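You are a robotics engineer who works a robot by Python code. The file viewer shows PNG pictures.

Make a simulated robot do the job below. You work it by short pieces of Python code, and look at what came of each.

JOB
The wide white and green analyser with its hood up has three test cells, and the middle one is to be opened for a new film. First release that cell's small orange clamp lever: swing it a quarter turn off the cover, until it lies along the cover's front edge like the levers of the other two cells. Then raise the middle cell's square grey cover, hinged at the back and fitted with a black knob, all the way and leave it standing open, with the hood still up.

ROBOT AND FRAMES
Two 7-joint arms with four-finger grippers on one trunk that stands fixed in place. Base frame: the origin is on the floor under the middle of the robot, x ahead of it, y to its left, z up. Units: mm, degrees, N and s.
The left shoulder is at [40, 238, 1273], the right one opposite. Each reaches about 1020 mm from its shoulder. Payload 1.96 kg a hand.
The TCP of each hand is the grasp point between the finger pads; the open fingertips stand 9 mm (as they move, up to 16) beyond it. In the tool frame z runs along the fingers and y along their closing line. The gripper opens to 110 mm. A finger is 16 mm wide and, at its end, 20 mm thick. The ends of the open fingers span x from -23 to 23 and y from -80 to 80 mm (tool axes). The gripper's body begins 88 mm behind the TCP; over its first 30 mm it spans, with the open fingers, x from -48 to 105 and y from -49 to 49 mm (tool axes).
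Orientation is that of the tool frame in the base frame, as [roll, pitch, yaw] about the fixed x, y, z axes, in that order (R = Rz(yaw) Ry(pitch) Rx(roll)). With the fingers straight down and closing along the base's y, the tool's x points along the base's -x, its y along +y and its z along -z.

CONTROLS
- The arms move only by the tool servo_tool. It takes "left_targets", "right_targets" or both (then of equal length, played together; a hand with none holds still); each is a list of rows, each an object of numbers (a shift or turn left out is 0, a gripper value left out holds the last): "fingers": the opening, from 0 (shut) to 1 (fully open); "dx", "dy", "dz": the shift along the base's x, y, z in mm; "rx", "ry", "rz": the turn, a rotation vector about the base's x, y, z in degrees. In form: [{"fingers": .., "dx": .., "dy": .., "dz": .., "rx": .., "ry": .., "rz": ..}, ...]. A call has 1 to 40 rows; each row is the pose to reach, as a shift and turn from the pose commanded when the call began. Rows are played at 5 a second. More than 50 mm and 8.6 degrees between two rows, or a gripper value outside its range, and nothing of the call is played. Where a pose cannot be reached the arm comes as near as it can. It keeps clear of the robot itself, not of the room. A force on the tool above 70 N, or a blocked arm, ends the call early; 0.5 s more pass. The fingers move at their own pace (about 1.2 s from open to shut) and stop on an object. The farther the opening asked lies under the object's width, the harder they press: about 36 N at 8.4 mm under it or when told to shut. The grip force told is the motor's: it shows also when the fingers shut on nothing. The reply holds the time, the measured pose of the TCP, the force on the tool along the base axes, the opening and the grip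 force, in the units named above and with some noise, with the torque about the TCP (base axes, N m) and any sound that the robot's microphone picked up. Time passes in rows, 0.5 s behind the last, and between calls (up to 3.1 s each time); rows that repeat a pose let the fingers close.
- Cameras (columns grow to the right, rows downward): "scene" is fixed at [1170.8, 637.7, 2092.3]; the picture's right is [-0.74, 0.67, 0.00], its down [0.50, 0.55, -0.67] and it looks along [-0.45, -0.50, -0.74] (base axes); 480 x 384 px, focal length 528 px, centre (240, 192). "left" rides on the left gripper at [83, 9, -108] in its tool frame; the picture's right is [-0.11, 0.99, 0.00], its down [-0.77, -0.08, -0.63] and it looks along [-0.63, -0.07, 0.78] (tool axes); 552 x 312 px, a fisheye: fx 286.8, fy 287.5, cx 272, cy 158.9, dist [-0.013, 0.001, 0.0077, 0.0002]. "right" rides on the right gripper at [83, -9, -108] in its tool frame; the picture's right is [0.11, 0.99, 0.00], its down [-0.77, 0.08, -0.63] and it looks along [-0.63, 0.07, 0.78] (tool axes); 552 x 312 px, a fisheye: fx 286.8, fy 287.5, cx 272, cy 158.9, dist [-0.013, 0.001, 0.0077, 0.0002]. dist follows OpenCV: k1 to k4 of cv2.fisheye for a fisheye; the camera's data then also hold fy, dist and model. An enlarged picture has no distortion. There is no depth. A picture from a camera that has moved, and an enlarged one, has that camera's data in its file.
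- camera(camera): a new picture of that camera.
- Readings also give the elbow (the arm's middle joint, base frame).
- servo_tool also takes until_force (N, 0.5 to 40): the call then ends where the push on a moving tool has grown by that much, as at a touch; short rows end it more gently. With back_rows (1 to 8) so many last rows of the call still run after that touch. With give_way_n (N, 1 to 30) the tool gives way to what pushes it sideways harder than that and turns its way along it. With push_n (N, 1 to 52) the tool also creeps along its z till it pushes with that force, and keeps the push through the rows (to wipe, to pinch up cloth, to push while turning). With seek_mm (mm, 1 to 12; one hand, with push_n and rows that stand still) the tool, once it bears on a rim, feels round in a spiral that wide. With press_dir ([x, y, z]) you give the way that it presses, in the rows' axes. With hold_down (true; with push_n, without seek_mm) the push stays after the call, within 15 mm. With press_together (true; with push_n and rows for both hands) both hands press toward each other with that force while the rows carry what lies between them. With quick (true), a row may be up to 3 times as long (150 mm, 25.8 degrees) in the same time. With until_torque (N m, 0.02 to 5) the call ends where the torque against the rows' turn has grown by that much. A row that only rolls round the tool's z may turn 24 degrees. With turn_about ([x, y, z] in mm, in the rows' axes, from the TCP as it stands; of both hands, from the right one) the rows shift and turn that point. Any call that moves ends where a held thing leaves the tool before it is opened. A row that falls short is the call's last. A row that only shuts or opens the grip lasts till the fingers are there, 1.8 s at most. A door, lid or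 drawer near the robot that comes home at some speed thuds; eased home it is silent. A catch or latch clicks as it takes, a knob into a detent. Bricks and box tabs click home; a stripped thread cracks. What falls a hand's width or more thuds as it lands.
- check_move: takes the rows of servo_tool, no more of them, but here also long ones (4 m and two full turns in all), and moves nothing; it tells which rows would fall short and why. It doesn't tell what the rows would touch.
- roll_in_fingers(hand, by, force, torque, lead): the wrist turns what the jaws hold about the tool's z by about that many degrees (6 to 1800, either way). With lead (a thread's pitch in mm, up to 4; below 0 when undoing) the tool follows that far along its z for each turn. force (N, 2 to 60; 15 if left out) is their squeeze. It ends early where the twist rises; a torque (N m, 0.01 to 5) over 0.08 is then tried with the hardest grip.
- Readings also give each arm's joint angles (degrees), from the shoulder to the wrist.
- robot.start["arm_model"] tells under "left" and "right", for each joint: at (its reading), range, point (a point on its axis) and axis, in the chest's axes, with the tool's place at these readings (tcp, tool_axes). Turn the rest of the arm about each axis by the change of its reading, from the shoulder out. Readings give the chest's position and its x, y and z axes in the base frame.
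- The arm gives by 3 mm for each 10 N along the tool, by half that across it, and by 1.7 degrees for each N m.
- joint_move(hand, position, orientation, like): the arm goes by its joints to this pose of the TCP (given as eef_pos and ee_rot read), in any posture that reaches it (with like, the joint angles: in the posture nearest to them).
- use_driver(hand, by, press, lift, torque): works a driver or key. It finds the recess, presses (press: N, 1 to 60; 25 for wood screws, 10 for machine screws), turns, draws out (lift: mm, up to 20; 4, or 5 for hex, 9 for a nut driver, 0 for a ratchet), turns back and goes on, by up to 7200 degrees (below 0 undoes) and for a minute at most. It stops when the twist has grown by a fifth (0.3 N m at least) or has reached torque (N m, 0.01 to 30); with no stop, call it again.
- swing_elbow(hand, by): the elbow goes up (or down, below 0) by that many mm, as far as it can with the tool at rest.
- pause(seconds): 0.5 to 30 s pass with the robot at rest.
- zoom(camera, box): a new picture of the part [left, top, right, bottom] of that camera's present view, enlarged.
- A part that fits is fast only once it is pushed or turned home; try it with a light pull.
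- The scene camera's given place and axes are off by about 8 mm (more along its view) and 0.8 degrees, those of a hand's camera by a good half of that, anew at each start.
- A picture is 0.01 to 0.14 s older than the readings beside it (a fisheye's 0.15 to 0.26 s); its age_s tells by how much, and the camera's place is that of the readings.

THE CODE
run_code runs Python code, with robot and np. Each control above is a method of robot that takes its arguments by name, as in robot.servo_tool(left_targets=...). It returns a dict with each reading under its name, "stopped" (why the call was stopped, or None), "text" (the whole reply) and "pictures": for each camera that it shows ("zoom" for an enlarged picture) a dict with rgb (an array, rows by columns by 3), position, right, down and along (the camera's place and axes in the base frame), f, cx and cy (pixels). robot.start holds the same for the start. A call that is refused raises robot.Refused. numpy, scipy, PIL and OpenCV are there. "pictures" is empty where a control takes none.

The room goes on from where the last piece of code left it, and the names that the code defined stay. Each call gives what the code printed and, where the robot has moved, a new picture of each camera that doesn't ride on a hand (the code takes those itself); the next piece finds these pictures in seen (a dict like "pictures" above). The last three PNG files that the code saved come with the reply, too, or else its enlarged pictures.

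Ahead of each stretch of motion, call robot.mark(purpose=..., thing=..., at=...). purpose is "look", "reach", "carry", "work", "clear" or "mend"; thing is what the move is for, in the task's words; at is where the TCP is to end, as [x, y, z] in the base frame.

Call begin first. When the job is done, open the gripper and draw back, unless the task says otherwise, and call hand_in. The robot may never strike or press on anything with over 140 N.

Request:
begin()

```text
The code runs in /workdir/runs/start0.
t: 0.0
left_eef_pos: [307.9, 195.7, 1333.9]
left_ee_rot: [180.0, -0.1, -176.0]
left_ft_force: [0.6, 0.5, 0.3]
left_wrist_torque: [0.03, 0.01, 0.01]
left_width: 109.9
left_finger_force: 0.0
left_joint angles: [112.1, 41.0, -58.0, 131.0, -99.6, 142.0, -127.9]
left_elbow: [359.4, 505.1, 1420.8]
right_eef_pos: [430.0, -123.5, 1350.7]
right_ee_rot: [179.8, 0.0, -176.1]
right_ft_force: [0.2, 0.1, 0.2]
right_wrist_torque: [0.02, -0.03, 0.01]
right_width: 109.9
right_finger_force: 0.0
right_joint angles: [114.6, 31.2, -71.6, 110.7, -112.1, 141.0, -149.9]
right_elbow: [394.0, -443.9, 1450.4]
chest position: [0.5, -0.6, 1272.8]
chest axes: [[1.0, 0.0, 0.0], [0.0, 1.0, 0.0], [0.0, 0.0, 1.0]]
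at 0 s; pictures: scene
```

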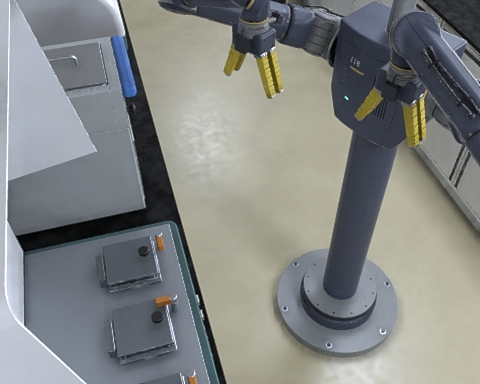

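```python
from PIL import Image
import json
print(robot.start.keys())
print(robot.start['arm_model'])
def save(p,name,scale=1):
    im=Image.fromarray(p['rgb'])
    if scale!=1: im=im.resize((int(im.width*scale),int(im.height*scale)),Image.LANCZOS)
    im.save(name)
def meta(p): return {k:v for k,v in p.items() if k!='rgb'}
z1=robot.zoom(camera='scene',box=[80,270,200,384])['pictures']['zoom']
print(meta(z1), z1['rgb'].shape)
save(z1,'z1.png')
L0=robot.camera(camera='left')['pictures']['left']; R0=robot.camera(camera='right')['pictures']['right']
print(meta(L0));print(meta(R0))
save(L0,'L0.png',2);save(R0,'R0.png',2)
```

```text
dict_keys(['stopped', 'text', 't', 'left_eef_pos', 'left_ee_rot', 'left_ft_force', 'left_wrist_torque', 'left_width', 'left_finger_force', 'left_joint angles', 'left_elbow', 'right_eef_pos', 'right_ee_rot', 'right_ft_force', 'right_wrist_torque', 'right_width', 'right_finger_force', 'right_joint angles', 'right_elbow', 'chest position', 'chest axes', 'pictures', 'arm_model'])
{'left': {'at': [112.14, 40.98, -58.05, 131.02, -99.57, 141.98, -127.86], 'range': [[-66.0, 170.0], [-23.0, 147.0], [-147.0, 147.0], [2.0, 144.0], [-164.0, 164.0], [-164.0, 164.0], [-172.0, 172.0]], 'point': [[40.0, 161.1, 0.0], [40.0, 238.3, 0.0], [132.8, 325.4, 37.8], [359.9, 507.3, 149.1], [360.0, 409.3, 208.9], [308.4, 195.9, 288.6], [308.4, 195.9, 233.6]], 'axis': [[0.0, -1.0, 0.0], [-0.3769, 0.0, 0.9263], [-0.6993, -0.6558, -0.2845], [0.6412, -0.3996, -0.6551], [0.2206, 0.9137, -0.3413], [0.6456, 0.578, 0.4991], [0.001, 0.0006, 1.0]], 'slides': [False, False, False, False, False, False, False], 'tcp': [308.2, 195.8, 60.7], 'tool_axes': [[-0.9976, -0.0695, 0.0011], [-0.0695, 0.9976, -0.0006], [-0.001, -0.0006, -1.0]]}, 'right': {'at': [114.61, 31.19, -71.61, 110.68, -112.14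, 141.03, -149.86], 'range': [[-66.0, 170.0], [-23.0, 147.0], [-147.0, 147.0], [2.0, 144.0], [-164.0, 164.0], [-164.0, 164.0], [-172.0, 172.0]], 'point': [[40.0, -161.1, 0.0], [40.0, -238.3, 0.0], [143.2, -307.1, 47.3], [394.6, -440.6, 173.9], [424.6, -343.6, 227.4], [429.4, -123.5, 305.4], [429.3, -123.4, 250.4]], 'axis': [[0.0, -1.0, 0.0], [0.4165, 0.0, -0.9091], [0.7777, -0.5179, 0.3563], [-0.5438, -0.2699, 0.7946], [0.0204, 0.9423, 0.334], [-0.4852, 0.7181, -0.4988], [-0.0008, 0.0013, -1.0]], 'slides': [False, False, False, False, False, False, False], 'tcp': [429.2, -123.2, 77.6], 'tool_axes': [[-0.9977, -0.0681, 0.0007], [-0.0682, 0.9977, 0.0014], [-0.0008, 0.0013, -1.0]]}}
{'position': array([1170.8,  637.7, 2092.3]), 'right': array([-0.7448,  0.6672,  0.    ]), 'down': array([ 0.4968,  0.5545, -0.6676]), 'along': array([-0.4455, -0.4973, -0.7445]), 'f': 1776.9, 'cx': 576.8, 'cy': -262.7, 'age_s': 0.053} (384, 480, 3)
{'position': array([ 222.6,  199.2, 1441.8]), 'right': array([ 3.670e-02,  9.993e-01, -5.000e-04]), 'down': array([ 0.7769, -0.0282,  0.6289]), 'along': array([ 0.6285, -0.0235, -0.7775]), 'f': 286.8, 'cx': 272.0, 'cy': 158.9, 'fy': 287.5, 'dist': array([-0.013 ,  0.001 ,  0.0077,  0.0002]), 'model': 'fisheye', 'age_s': 0.188}
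{'position': array([ 346.4, -138.6, 1459.1]), 'right': array([-0.1756,  0.9844,  0.0015]), 'down': array([0.7653, 0.1355, 0.6292]), 'along': array([ 0.6192,  0.1116, -0.7772]), 'f': 286.8, 'cx': 272.0, 'cy': 158.9, 'fy': 287.5, 'dist': array([-0.013 ,  0.001 ,  0.0077,  0.0002]), 'model': 'fisheye', 'age_s': 0.181}
at 0 s; pictures: z1.png, L0.png, R0.png
```

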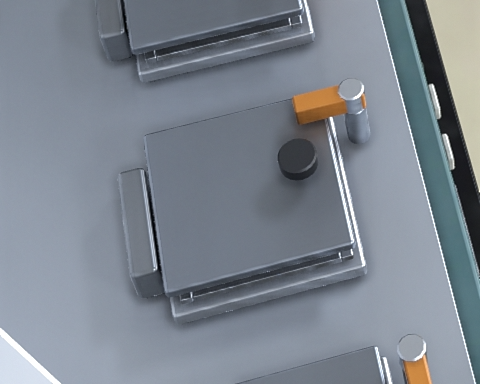

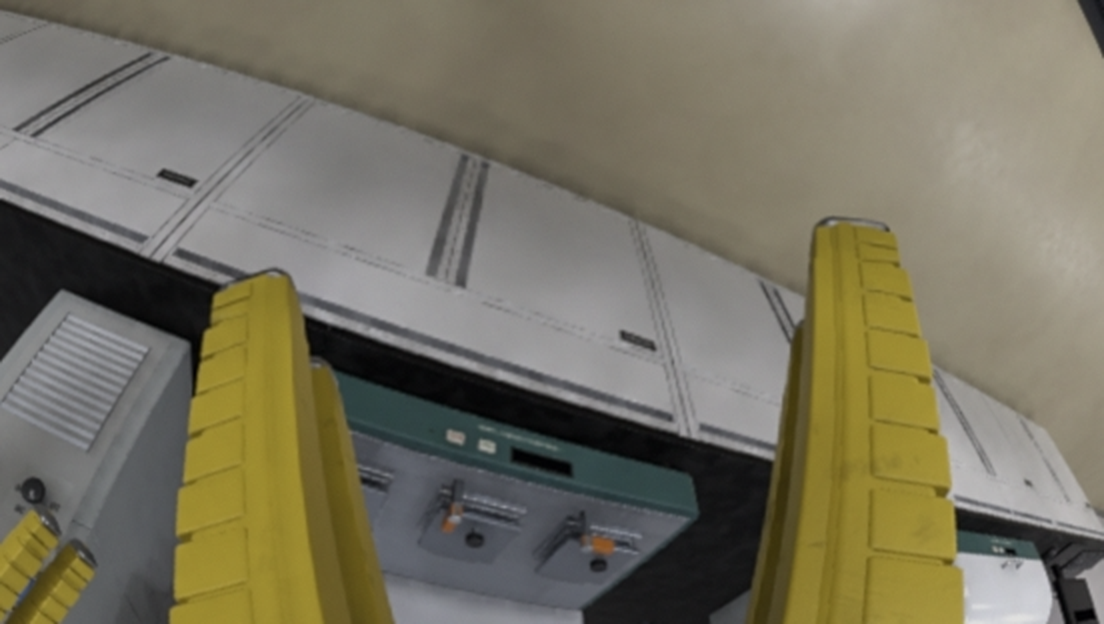

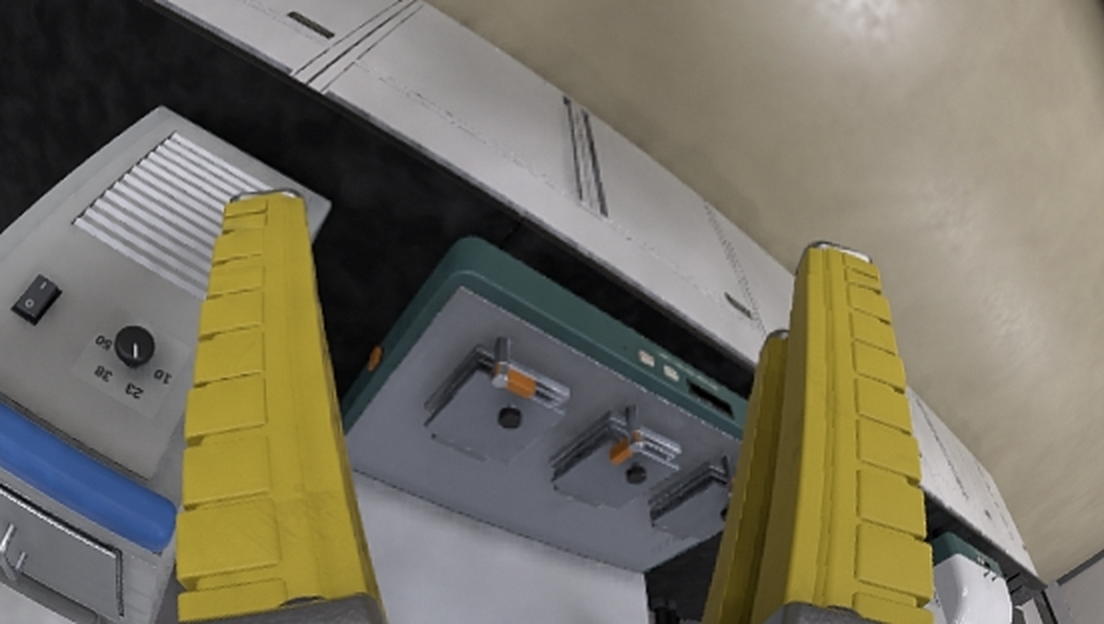

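```python
zl=robot.zoom(camera='left',box=[195,225,285,295])['pictures']['zoom']
zr=robot.zoom(camera='right',box=[265,190,355,265])['pictures']['zoom']
zs=robot.zoom(camera='scene',box=[100,286,190,370])['pictures']['zoom']
for n,p in (('zl',zl),('zr',zr),('zs',zs)):
    print(meta(p),p['rgb'].shape); save(p,n+'.png',2)
```

```text
{'position': array([ 222.6,  199.2, 1441.8]), 'right': array([ 3.670e-02,  9.993e-01, -5.000e-04]), 'down': array([ 0.7769, -0.0282,  0.6289]), 'along': array([ 0.6285, -0.0235, -0.7775]), 'f': 1582.0, 'cx': 474.2, 'cy': -328.0, 'age_s': 0.188} (552, 552, 3)
{'position': array([ 346.4, -138.6, 1459.1]), 'right': array([-0.1756,  0.9844,  0.0015]), 'down': array([0.7653, 0.1355, 0.6292]), 'along': array([ 0.6192,  0.1116, -0.7772]), 'f': 1628.6, 'cx': 41.3, 'cy': -138.2, 'age_s': 0.181} (552, 552, 3)
{'position': array([1170.8,  637.7, 2092.3]), 'right': array([-0.7448,  0.6672,  0.    ]), 'down': array([ 0.4968,  0.5545, -0.6676]), 'along': array([-0.4455, -0.4973, -0.7445]), 'f': 2411.5, 'cx': 674.3, 'cy': -429.7, 'age_s': 0.053} (384, 480, 3)
at 0 s; pictures: zl.png, zr.png, zs.png
```

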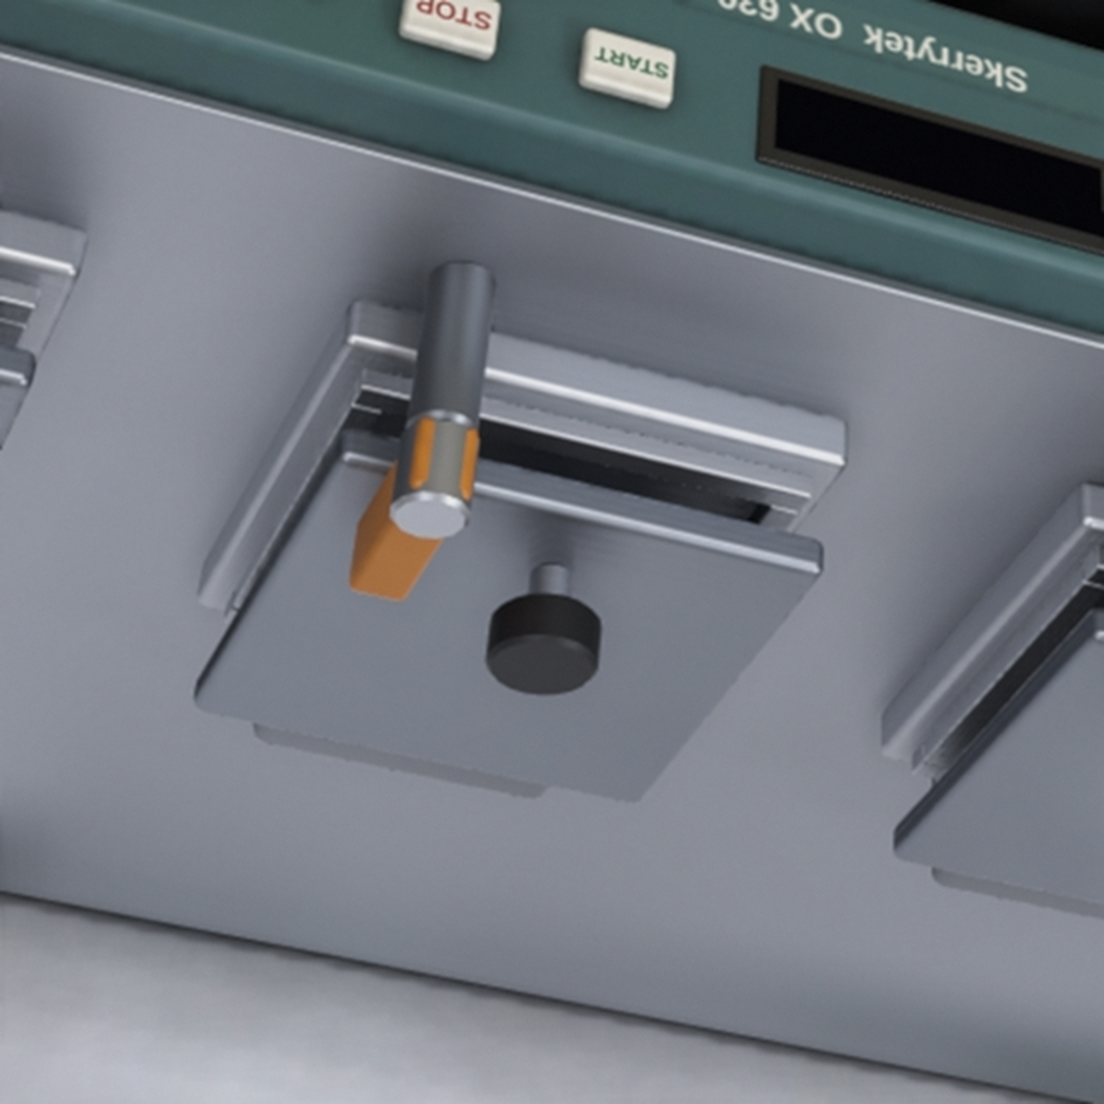

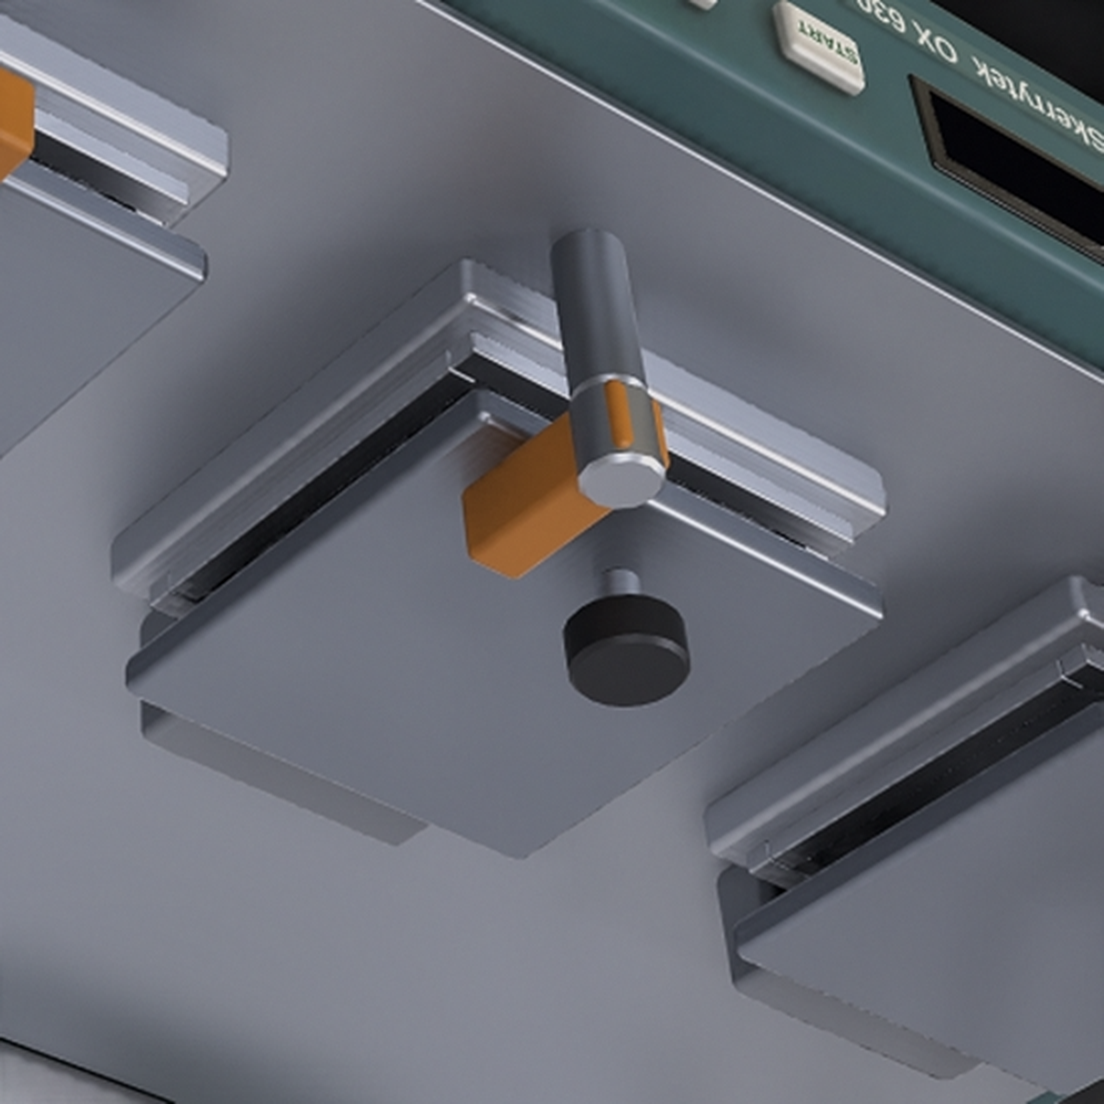

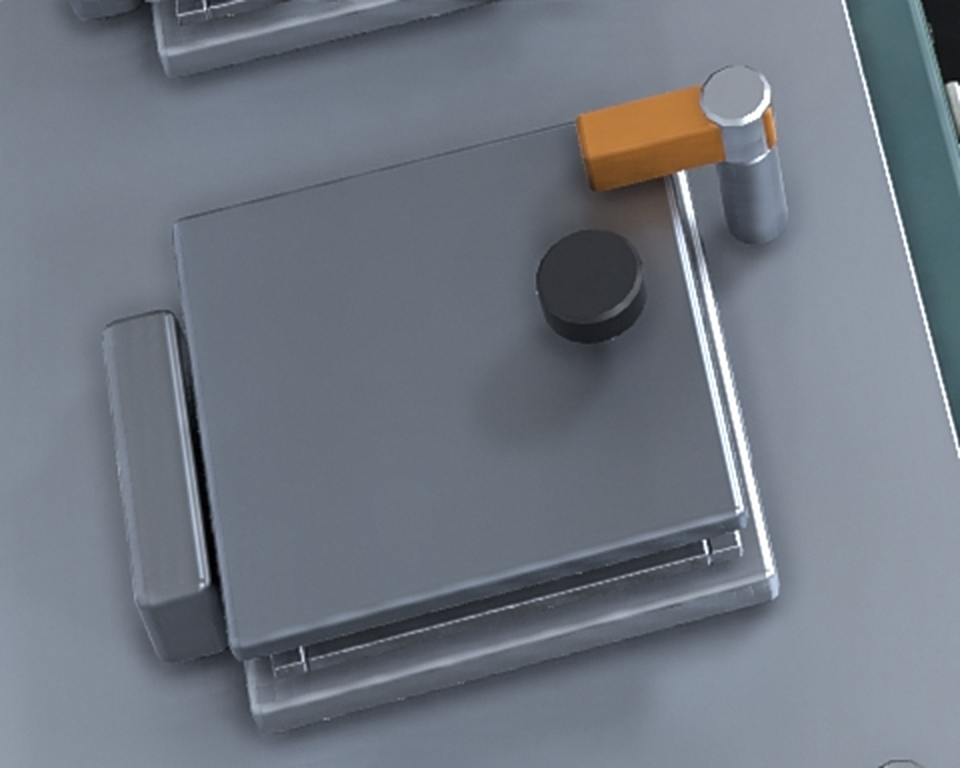

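```python
np.set_printoptions(precision=1,suppress=True)
from scipy.spatial.transform import Rotation as Rot
from scipy.optimize import least_squares
import cv2
def ray(p,u,v,s=1):
    u=(u+0.5)/s-0.5; v=(v+0.5)/s-0.5
    if p.get('model')=='fisheye':
        K=np.array([[p['f'],0,p['cx']],[0,p['fy'],p['cy']],[0,0,1.]])
        x,y=cv2.fisheye.undistortPoints(np.array([[[u,v]]],float),K,np.array(p['dist'],float))[0,0]
    else:
        x=(u-p['cx'])/p['f']; y=(v-p['cy'])/p['f']
    d=np.array(p['along'])+x*np.array(p['right'])+y*np.array(p['down'])
    return np.array(p['position'],float), d/np.linalg.norm(d)
def tri(rs):
    A=np.zeros((3,3));b=np.zeros(3)
    for o,d in rs:
        M=np.eye(3)-np.outer(d,d);A+=M;b+=M@o
    X=np.linalg.solve(A,b)
    return X,np.array([np.linalg.norm(np.cross(X-o,d)) for o,d in rs])
pts={'post':[(429,516),(621,482),(736,94)],
'knob':[(543,665),(628,672),(589,276)],
'cFR':[(345,458),(484,417),None],
'cFL':[(820,570),(882,617),(741,514)],
'cBR':[(197,703),(128,688),(177,222)],
'cBL':[(637,800),(521,858),(236,648)],
'ltR':[(352,590),(472,560),(578,117)],
'ltL':[(402,600),(516,579),(587,155)],
'hR':[(256,738),(143,735),(105,325)],
'hL':[(537,797),(398,846),(140,603)],
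'bFL':[(843,460),(884,508),(773,574)],
'bFR':[(352,340),(470,298),None]}
for k,v in pts.items():
    rs=[ray(p,*uv,2) for p,uv in zip((zl,zr,zs),v) if uv]
    print(k,*tri(rs),'| hands',*tri(rs[:2]))
a=robot.zoom(camera='scene',box=[0,0,240,384])['pictures']['zoom'];save(a,'a.png',2)
b=robot.zoom(camera='left',box=[150,160,400,312])['pictures']['zoom'];save(b,'b.png',2)
c=robot.zoom(camera='right',box=[150,110,400,312])['pictures']['zoom'];save(c,'c.png',2)
print(meta(a),meta(b),meta(c))
```

```text
post [ 866.2   64.8 1043.9] [13.   8.9  6.8] | hands [ 844.9   60.4 1060.2] [8.3 8.3]
knob [ 924.5   83.5 1047.7] [12.9  9.   6.6] | hands [ 903.6   78.6 1062.3] [8.8 8.8]
cFR [ 854.9   37.2 1039.5] [8.4 8.4] | hands [ 854.9   37.2 1039.5] [8.4 8.4]
cFL [ 929.   147.1 1022.9] [12.2  9.3  5.4] | hands [ 908.8  140.9 1037.3] [8.8 8.8]
cBR [ 985.9  -13.6 1021.5] [14.4  8.7  8.9] | hands [ 961.5  -16.4 1038.7] [9.1 9.1]
cBL [1037.2   93.1 1023.2] [13.9  9.5  7.5] | hands [1012.6   87.5 1038.9] [9.6 9.6]
ltR [ 899.    42.3 1042.2] [13.4  8.9  7.3] | hands [ 876.5   38.4 1058.8] [8.5 8.5]
ltL [ 903.7   53.1 1042.4] [13.2  9.   6.9] | hands [ 881.3   48.9 1058.6] [8.6 8.6]
hR [1013.8   -4.6 1015.6] [15.   9.6  8.8] | hands [ 988.3   -7.6 1033. ] [10. 10.]
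hL [1047.    65.1 1016.9] [14.2  9.4  7.7] | hands [1021.1   60.2 1033.4] [9.6 9.6]
bFL [926.2 152.  994.8] [12.4  9.8  5.4] | hands [ 905.3  145.6 1010.5] [9.1 9.1]
bFR [ 849.6   35.5 1012.6] [8.4 8.4] | hands [ 849.6   35.5 1012.6] [8.4 8.4]
{'position': array([1170.8,  637.7, 2092.3]), 'right': array([-0.7,  0.7,  0. ]), 'down': array([ 0.5,  0.6, -0.7]), 'along': array([-0.4, -0.5, -0.7]), 'f': 527.5, 'cx': 240.0, 'cy': 192.0, 'age_s': 0.053} {'position': array([ 222.6,  199.2, 1441.8]), 'right': array([ 0.,  1., -0.]), 'down': array([ 0.8, -0. ,  0.6]), 'along': array([ 0.6, -0. , -0.8]), 'f': 526.2, 'cx': 268.0, 'cy': 105.6, 'age_s': 0.188} {'position': array([ 346.4, -138.6, 1459.1]), 'right': array([-0.2,  1. ,  0. ]), 'down': array([0.8, 0.1, 0.6]), 'along': array([ 0.6,  0.1, -0.8]), 'f': 526.2, 'cx': 268.0, 'cy': 155.2, 'age_s': 0.181}
at 0 s; pictures: a.png, b.png, c.png
```

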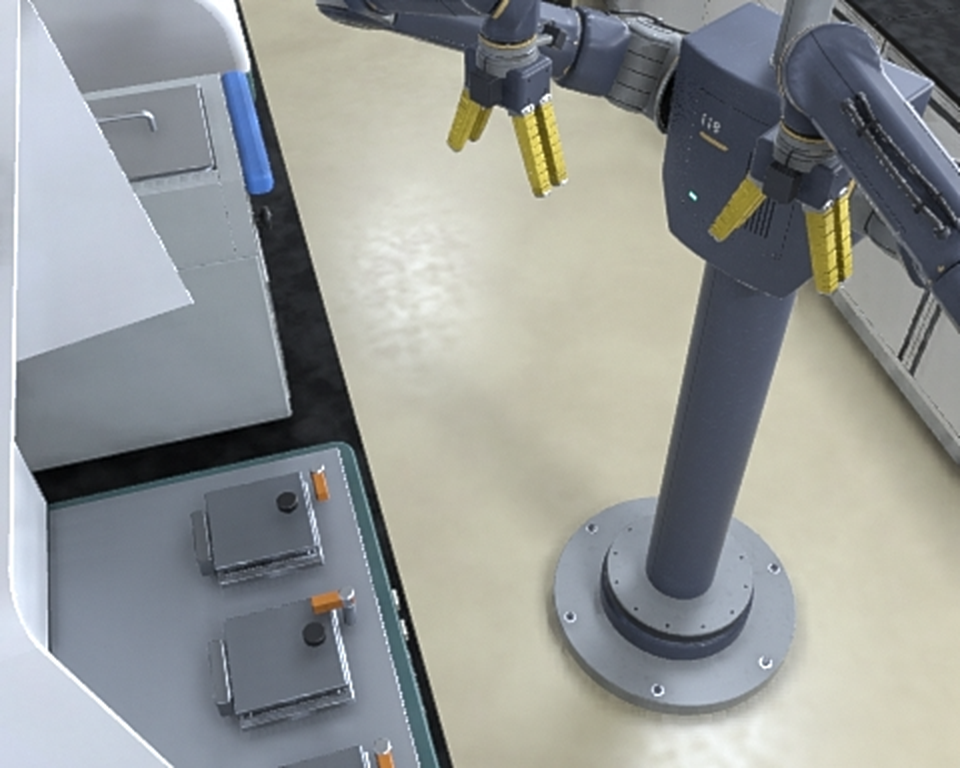

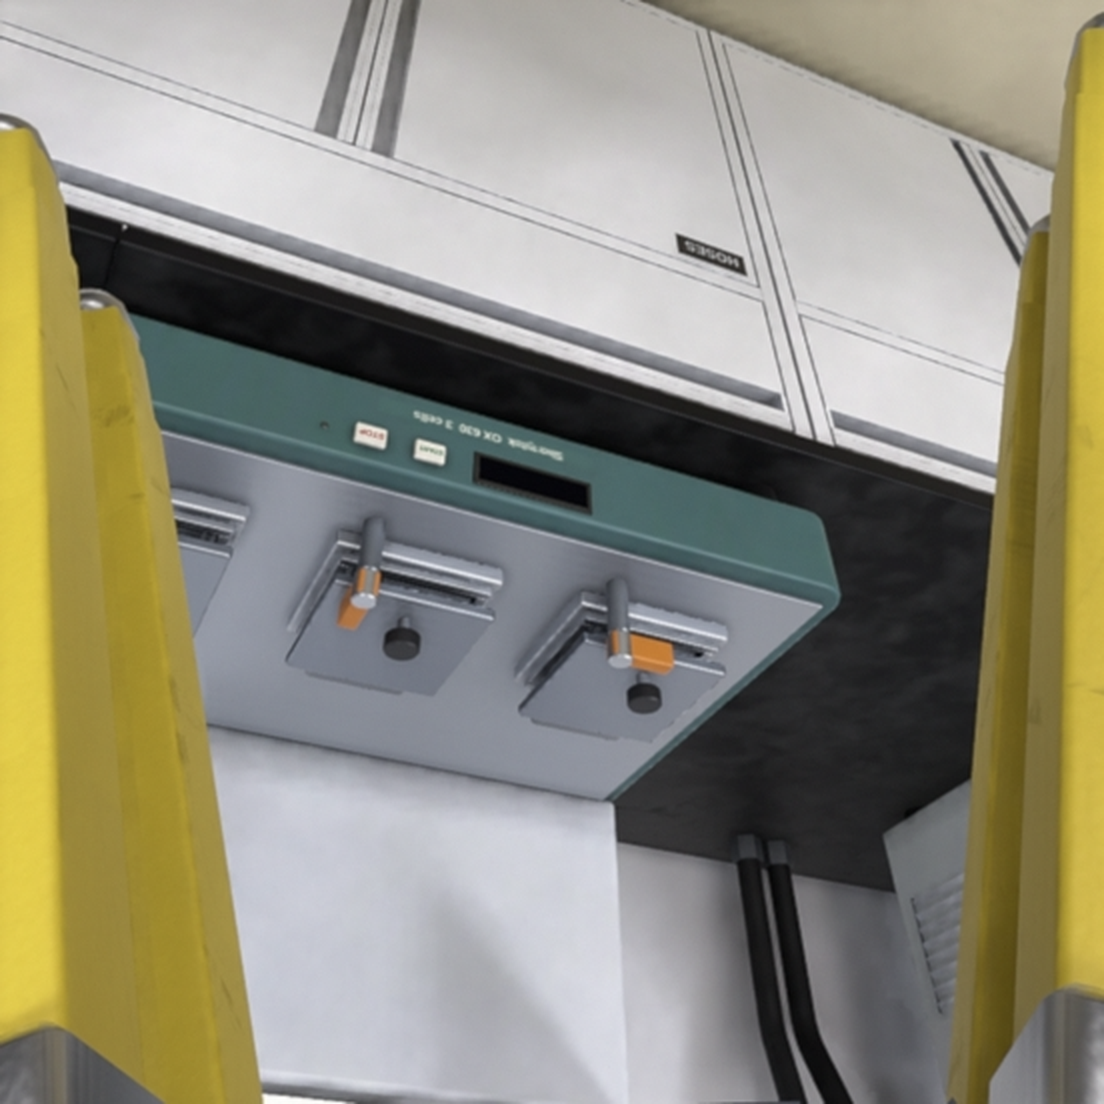

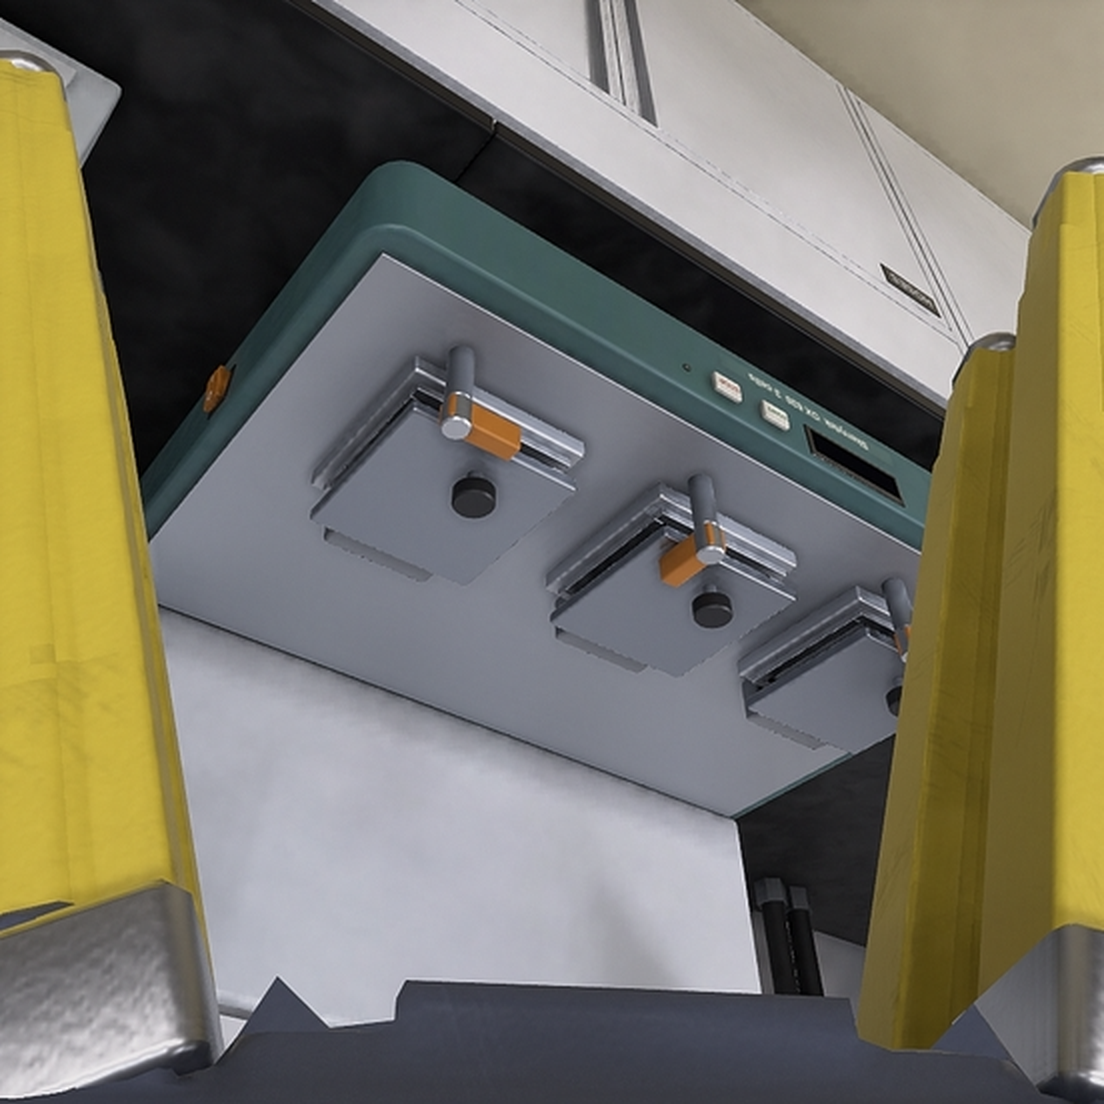

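```python
np.set_printoptions(precision=2,suppress=True)
sR=robot.zoom(camera='scene',box=[205,25,305,105])['pictures']['zoom'];save(sR,'a.png',2)
sL=robot.zoom(camera='scene',box=[340,72,440,152])['pictures']['zoom'];save(sL,'b.png',2)
sB=robot.zoom(camera='scene',box=[265,240,410,360])['pictures']['zoom'];save(sB,'c.png',2)
def proj(p,X,s=1):
    d=np.asarray(X,float)-np.array(p['position'])
    x=d@np.array(p['right']);y=d@np.array(p['down']);z=d@np.array(p['along'])
    return np.stack([(p['f']*x/z+p['cx']+.5)*s-.5,(p['f']*y/z+p['cy']+.5)*s-.5],-1)
def pose(r,h): return np.array(r[h+'_eef_pos'],float),Rot.from_euler('xyz',r[h+'_ee_rot'],degrees=True).as_matrix()
for h,p in (('right',sR),('left',sL)):
    P,R=pose(robot.start,h)
    for x in (-15,15):
        for y in (-68,68):
            print(h,x,y,proj(p,P+R@np.array([x,y,6]),2))
print(proj(sB,[0,0,0],2),proj(sB,[0,0,25],2))
```

```text
right -15 -68 [276.49 354.49]
right -15 68 [675.73 580.04]
right 15 -68 [358.43 306.1 ]
right 15 68 [757.26 526.56]
left -15 -68 [260.5  346.24]
left -15 68 [764.09 616.05]
left 15 -68 [333.36 288.67]
left 15 68 [834.68 551.94]
[485.6  343.57] [490.53 324.96]
at 0 s; pictures: a.png, b.png, c.png
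```

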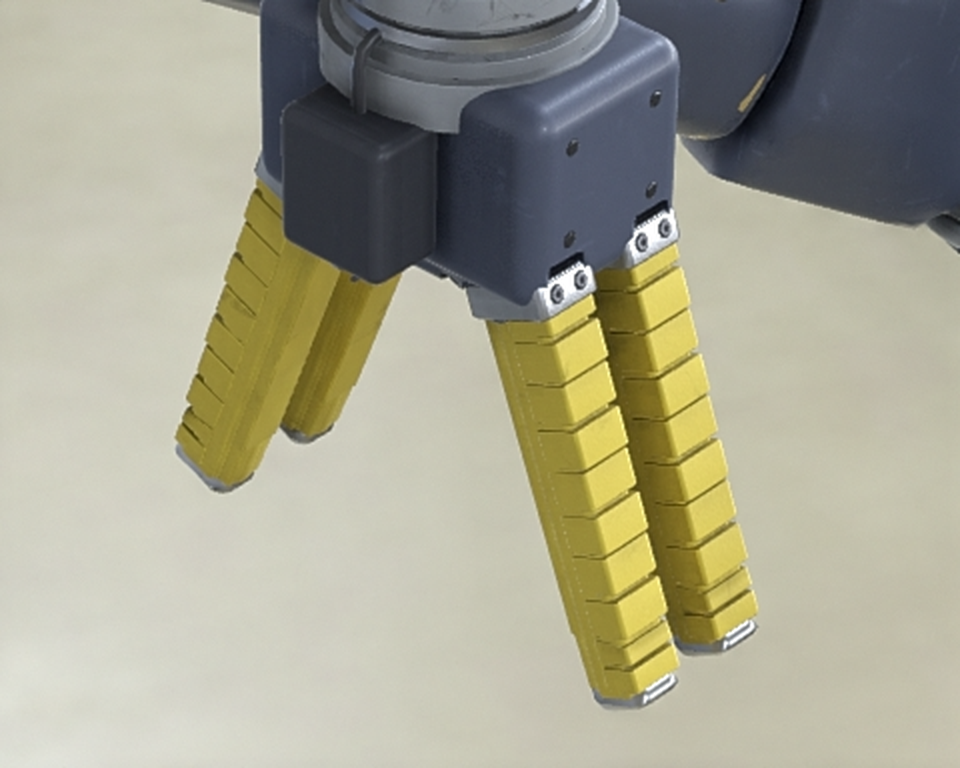

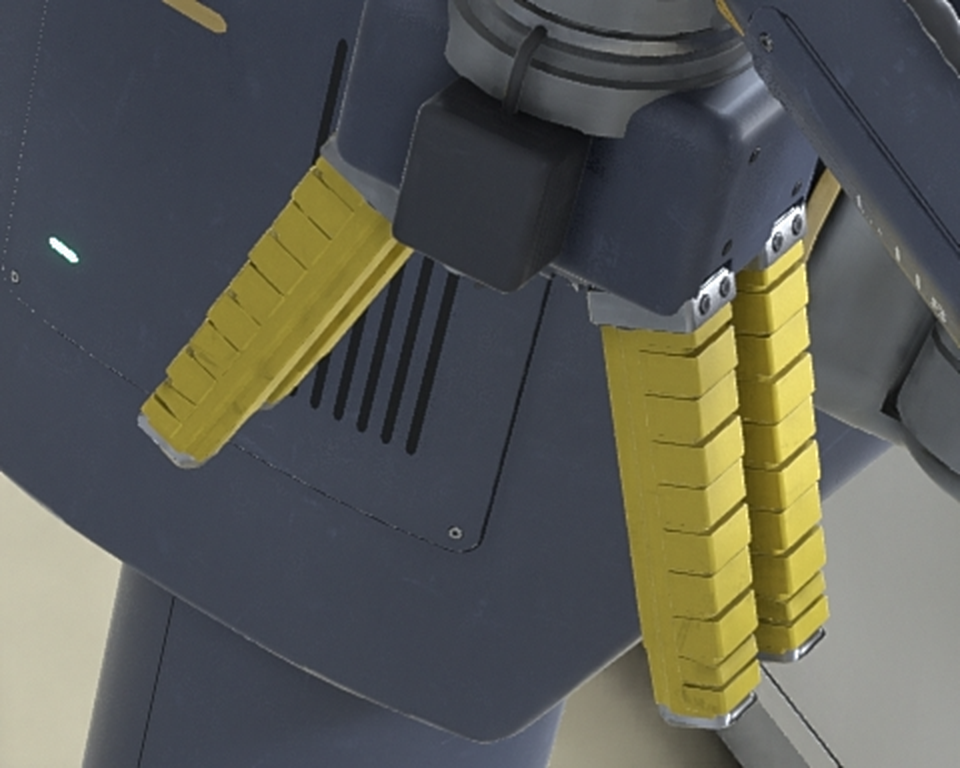

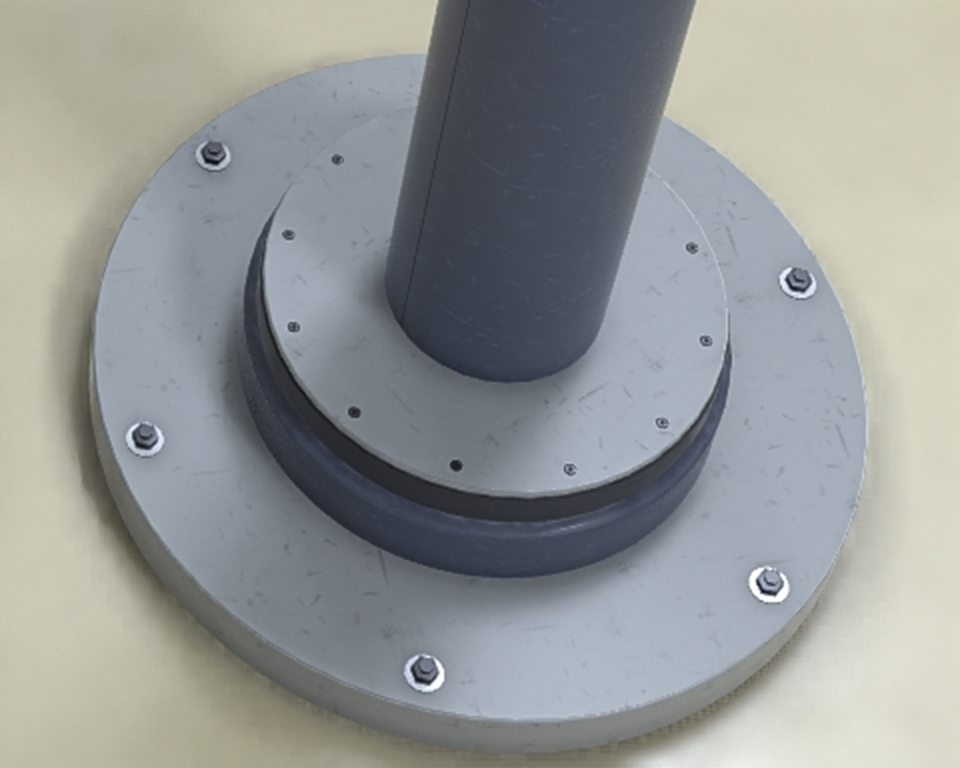

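```python
wa,wb,wc=a,b,c
s_r=robot.zoom(camera='scene',box=[90,215,190,295])['pictures']['zoom'];save(s_r,'a.png',2)
r_r=robot.zoom(camera='right',box=[205,138,300,233])['pictures']['zoom'];save(r_r,'b.png',2)
l_l=robot.zoom(camera='left',box=[262,228,352,308])['pictures']['zoom'];save(l_l,'c.png',2)
```

```text
at 0 s; pictures: a.png, b.png, c.png
```

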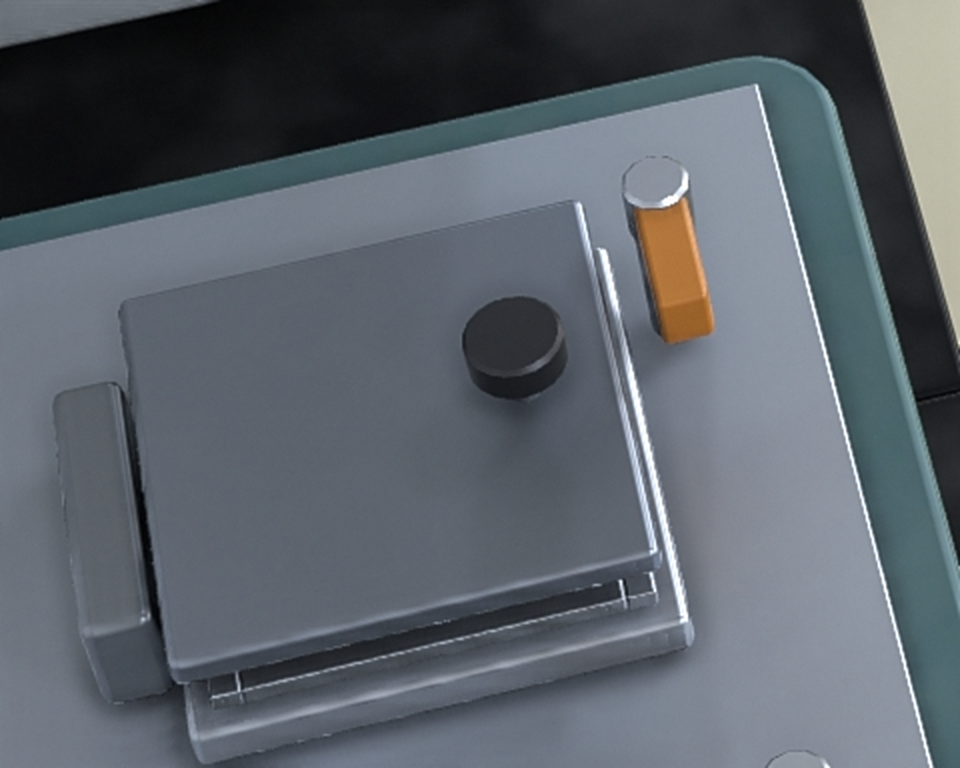

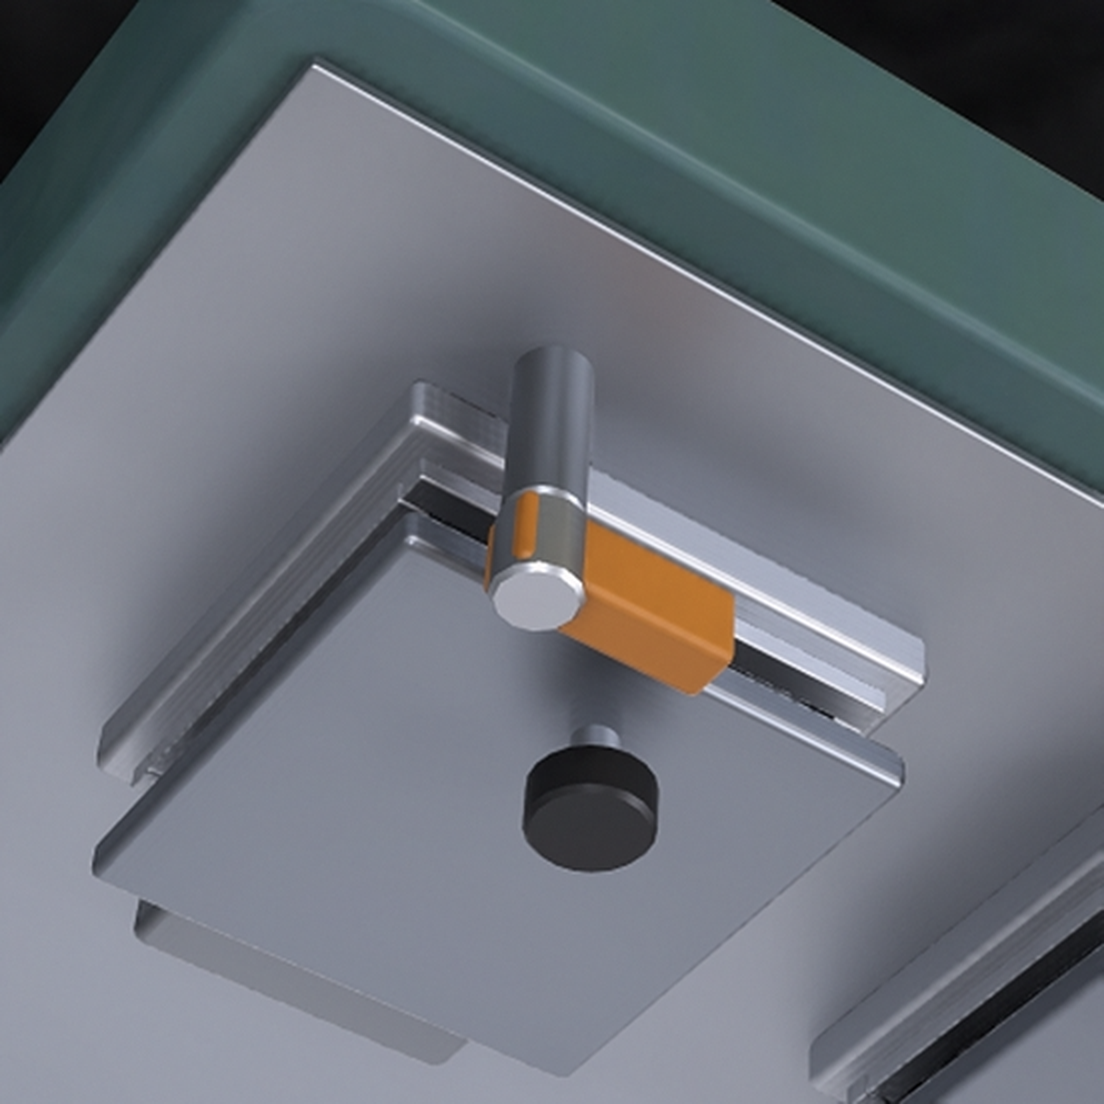

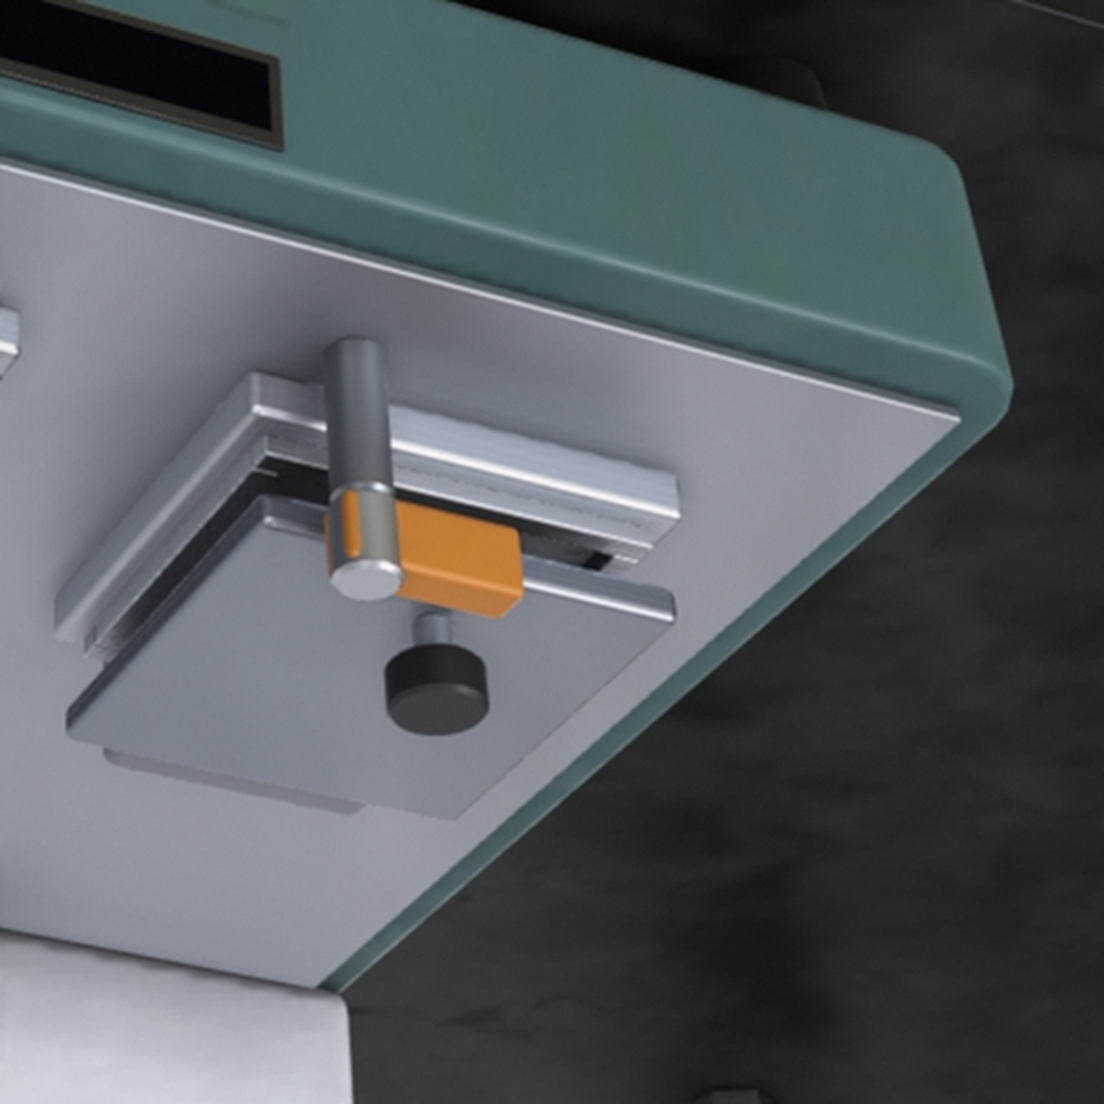

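```python
par0=dict(ox=900,oy=93,oz=1025,yaw=-25.5,D=117,W=117,pitch=177,pu=-14,pv=-42,pw=22,ku=25,kw=25,ll=39,lw=6,lt=20,hu=135,hv=38,hw=-6,bu=-3,bv=61,bw=-27,du=-55,dv=280,dw=-40,dub=300,fy=68,fz=4,br=250,bh=40,ba=-30)
def Rc(q): return Rot.from_euler('z',q['yaw'],degrees=True).as_matrix()
def C2B(q,x): return np.array([q['ox'],q['oy'],q['oz']])+np.asarray(x,float)@Rc(q).T
def B2C(q,x): return (np.asarray(x,float)-np.array([q['ox'],q['oy'],q['oz']]))@Rc(q)
def mp(q,k,cell=0):
    W=q['W']/2
    d={'post':(q['pu'],q['pv'],q['pw']),'knob':(q['ku'],0,q['kw']),'cFR':(0,-W,0),'cFL':(0,W,0),'cBR':(q['D'],-W,0),'cBL':(q['D'],W,0),
    'ltR':(q['pu']+q['ll'],q['pv']-q['lw'],q['lt']),'ltL':(q['pu']+q['ll'],q['pv']+q['lw'],q['lt']),
    'loB':(q['pu']+q['lw'],q['pv']+q['ll'],q['lt']),'loF':(q['pu']-q['lw'],q['pv']+q['ll'],q['lt']),
    'hR':(q['hu'],-q['hv'],q['hw']),'hL':(q['hu'],q['hv'],q['hw']),'bFL':(q['bu'],q['bv'],q['bw']),'bFR':(q['bu'],-q['bv'],q['bw']),
    'dFR':(q['du'],-q['dv'],q['dw']),'dFL':(q['du'],q['dv'],q['dw']),'dBL':(q['dub'],q['dv'],q['dw'])}[k]
    return C2B(q,np.array(d)+[0,cell*q['pitch'],0])
obs=[]  # (cam,pic,fn,uv,sigma)
def add(cam,p,k,uv,cell=0,sig=None):
    if sig is None: sig=1.5 if k in('post','knob','dFR','dFL') else 3
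    obs.append((cam,p,(lambda q,k=k,cell=cell:mp(q,k,cell)),np.array(uv,float),sig,f'{k}{cell}'))
for k,v in pts.items():
    for cam,p,uv in zip(('left','right','scene'),(zl,zr,zs),v):
        if uv: add(cam,p,k,uv)
for k,uv in dict(post=(656,181),knob=(513,335),cFR=(579,203),cFL=(655,550),cBR=(123,303),cBL=(173,667),hR=(55,396),hL=(84,634),loB=(662,303),loF=(705,294),bFL=(688,622)).items(): add('scene',s_r,k,uv,-1)
add('scene',s_r,'dFR',(756,85))
for k,uv in dict(post=(537,599),knob=(590,829),cFR=(412,540),cFL=(902,782),cBR=(94,872),cBL=(565,1077),hR=(135,938),hL=(443,1065),loB=(694,695),loF=(732,657),bFL=(921,680),bFR=(419,419)).items(): add('right',r_r,k,uv,-1)
add('right',r_r,'dFR',(315,64))
for k,uv in dict(post=(366,580),knob=(437,710),cFR=(268,522),cFL=(674,617),cBR=(68,732),cBL=(455,819),loB=(500,617),loF=(522,594),bFL=(679,514),bFR=(256,409)).items(): add('left',l_l,k,uv,1)
add('left',l_l,'dFL',(960,419));add('left',l_l,'dBL',(318,987));add('right',wc,'dBL',(729,817),sig=2)
add('scene',wa,'post',(383,747),1,1)
for h,p,l in (('right',sR,[(-1,-1,215,465),(-1,1,634,688),(1,-1,298,416),(1,1,716,634)]),('left',sL,[(-1,-1,176,435),(-1,1,706,706),(1,1,778,641)])):
    P,R=pose(robot.start,h)
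    for sx,sy,u,v in l:
        obs.append(('scene',p,(lambda q,P=P,R=R,sx=sx,sy=sy:P+R@np.array([15*sx,q['fy']*sy,q['fz']])),np.array([u,v],float),7,'fing'))
for i,uv in enumerate([(213,156),(144,439),(425,673),(769,585),(798,283)]):
    obs.append(('scene',sB,(lambda q,i=i:np.array([q['br']*np.cos(np.radians(q['ba']+60*(i-1))),q['br']*np.sin(np.radians(q['ba']+60*(i-1))),q['bh']])),np.array(uv,float),1.5,'bolt'))
def corr(p,e):
    A=np.array([p['right'],p['down'],p['along']]).T
    A2=A@Rot.from_rotvec(e[3:],degrees=True).as_matrix()
    o=dict(p);o['position']=np.array(p['position'])+A@e[:3];o['right'],o['down'],o['along']=A2.T
    return o
cams=['scene','left','right']
def fit(verbose=True):
    keys=list(par0)
    def un(x): return dict(zip(keys,x[:len(keys)])),dict(zip(cams,x[len(keys):].reshape(3,6)))
    def res(x):
        q,E=un(x);r=[]
        for cam,p,fn,uv,s,n in obs: r+=list((proj(corr(p,E[cam]),fn(q),2)-uv)/s)
        r+=list(E['scene']/[8,8,12,.8,.8,.8])+list(E['left']/[4,4,5,.45,.45,.45])+list(E['right']/[4,4,5,.45,.45,.45])
        r+=[(q['fz']-4)/2,(q['bh']-42)/5]
        return np.array(r)
    s=least_squares(res,np.r_[[par0[k] for k in keys],np.zeros(18)],loss='soft_l1')
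    q,E=un(s.x);sd=np.sqrt(np.diag(np.linalg.pinv(s.jac.T@s.jac)))
    if verbose:
        print({k:f'{q[k]:.1f}±{sd[i]:.1f}' for i,k in enumerate(keys)});print(E,'rms',np.sqrt(np.mean(s.fun**2)))
        print([(o[0],o[5],s.fun[2*i:2*i+2]) for i,o in enumerate(obs) if np.abs(s.fun[2*i:2*i+2]).max()>2])
    return q,E
q,E=fit()
print(mp(q,'post'),mp(q,'knob'),mp(q,'cBR'),mp(q,'cBL'))
```

```text
{'ox': '890.7±2.2', 'oy': '90.5±2.6', 'oz': '1034.6±3.4', 'yaw': '-26.4±0.2', 'D': '121.1±0.7', 'W': '117.2±0.7', 'pitch': '190.1±0.9', 'pu': '-20.5±0.4', 'pv': '-42.1±0.3', 'pw': '21.8±0.4', 'ku': '23.7±0.4', 'kw': '24.9±0.3', 'll': '39.1±0.3', 'lw': '5.9±0.3', 'lt': '19.9±0.4', 'hu': '142.1±0.8', 'hv': '38.5±0.4', 'hw': '-6.1±0.5', 'bu': '-4.1±0.5', 'bv': '62.0±0.4', 'bw': '-27.4±0.5', 'du': '-56.0±0.5', 'dv': '308.9±1.5', 'dw': '-40.3±0.5', 'dub': '322.8±2.4', 'fy': '71.9±1.0', 'fz': '4.8±2.0', 'br': '245.5±0.9', 'bh': '46.4±5.8', 'ba': '-27.7±0.2'}
{'scene': array([  1.7 ,  -1.82, -16.82,   0.99,   0.33,   0.67]), 'left': array([ 0.76, -1.94,  3.89,  0.25,  0.  ,  0.15]), 'right': array([-1.08,  2.32, -2.37, -0.67,  0.03, -0.1 ])} rms 0.4660975534659724
[]
[ 853.54   61.91 1056.45] [ 911.94   79.95 1059.49] [ 973.09  -15.81 1034.63] [1025.19   89.13 1034.63]
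at 0 s; pictures: none, as the robot has not moved
```

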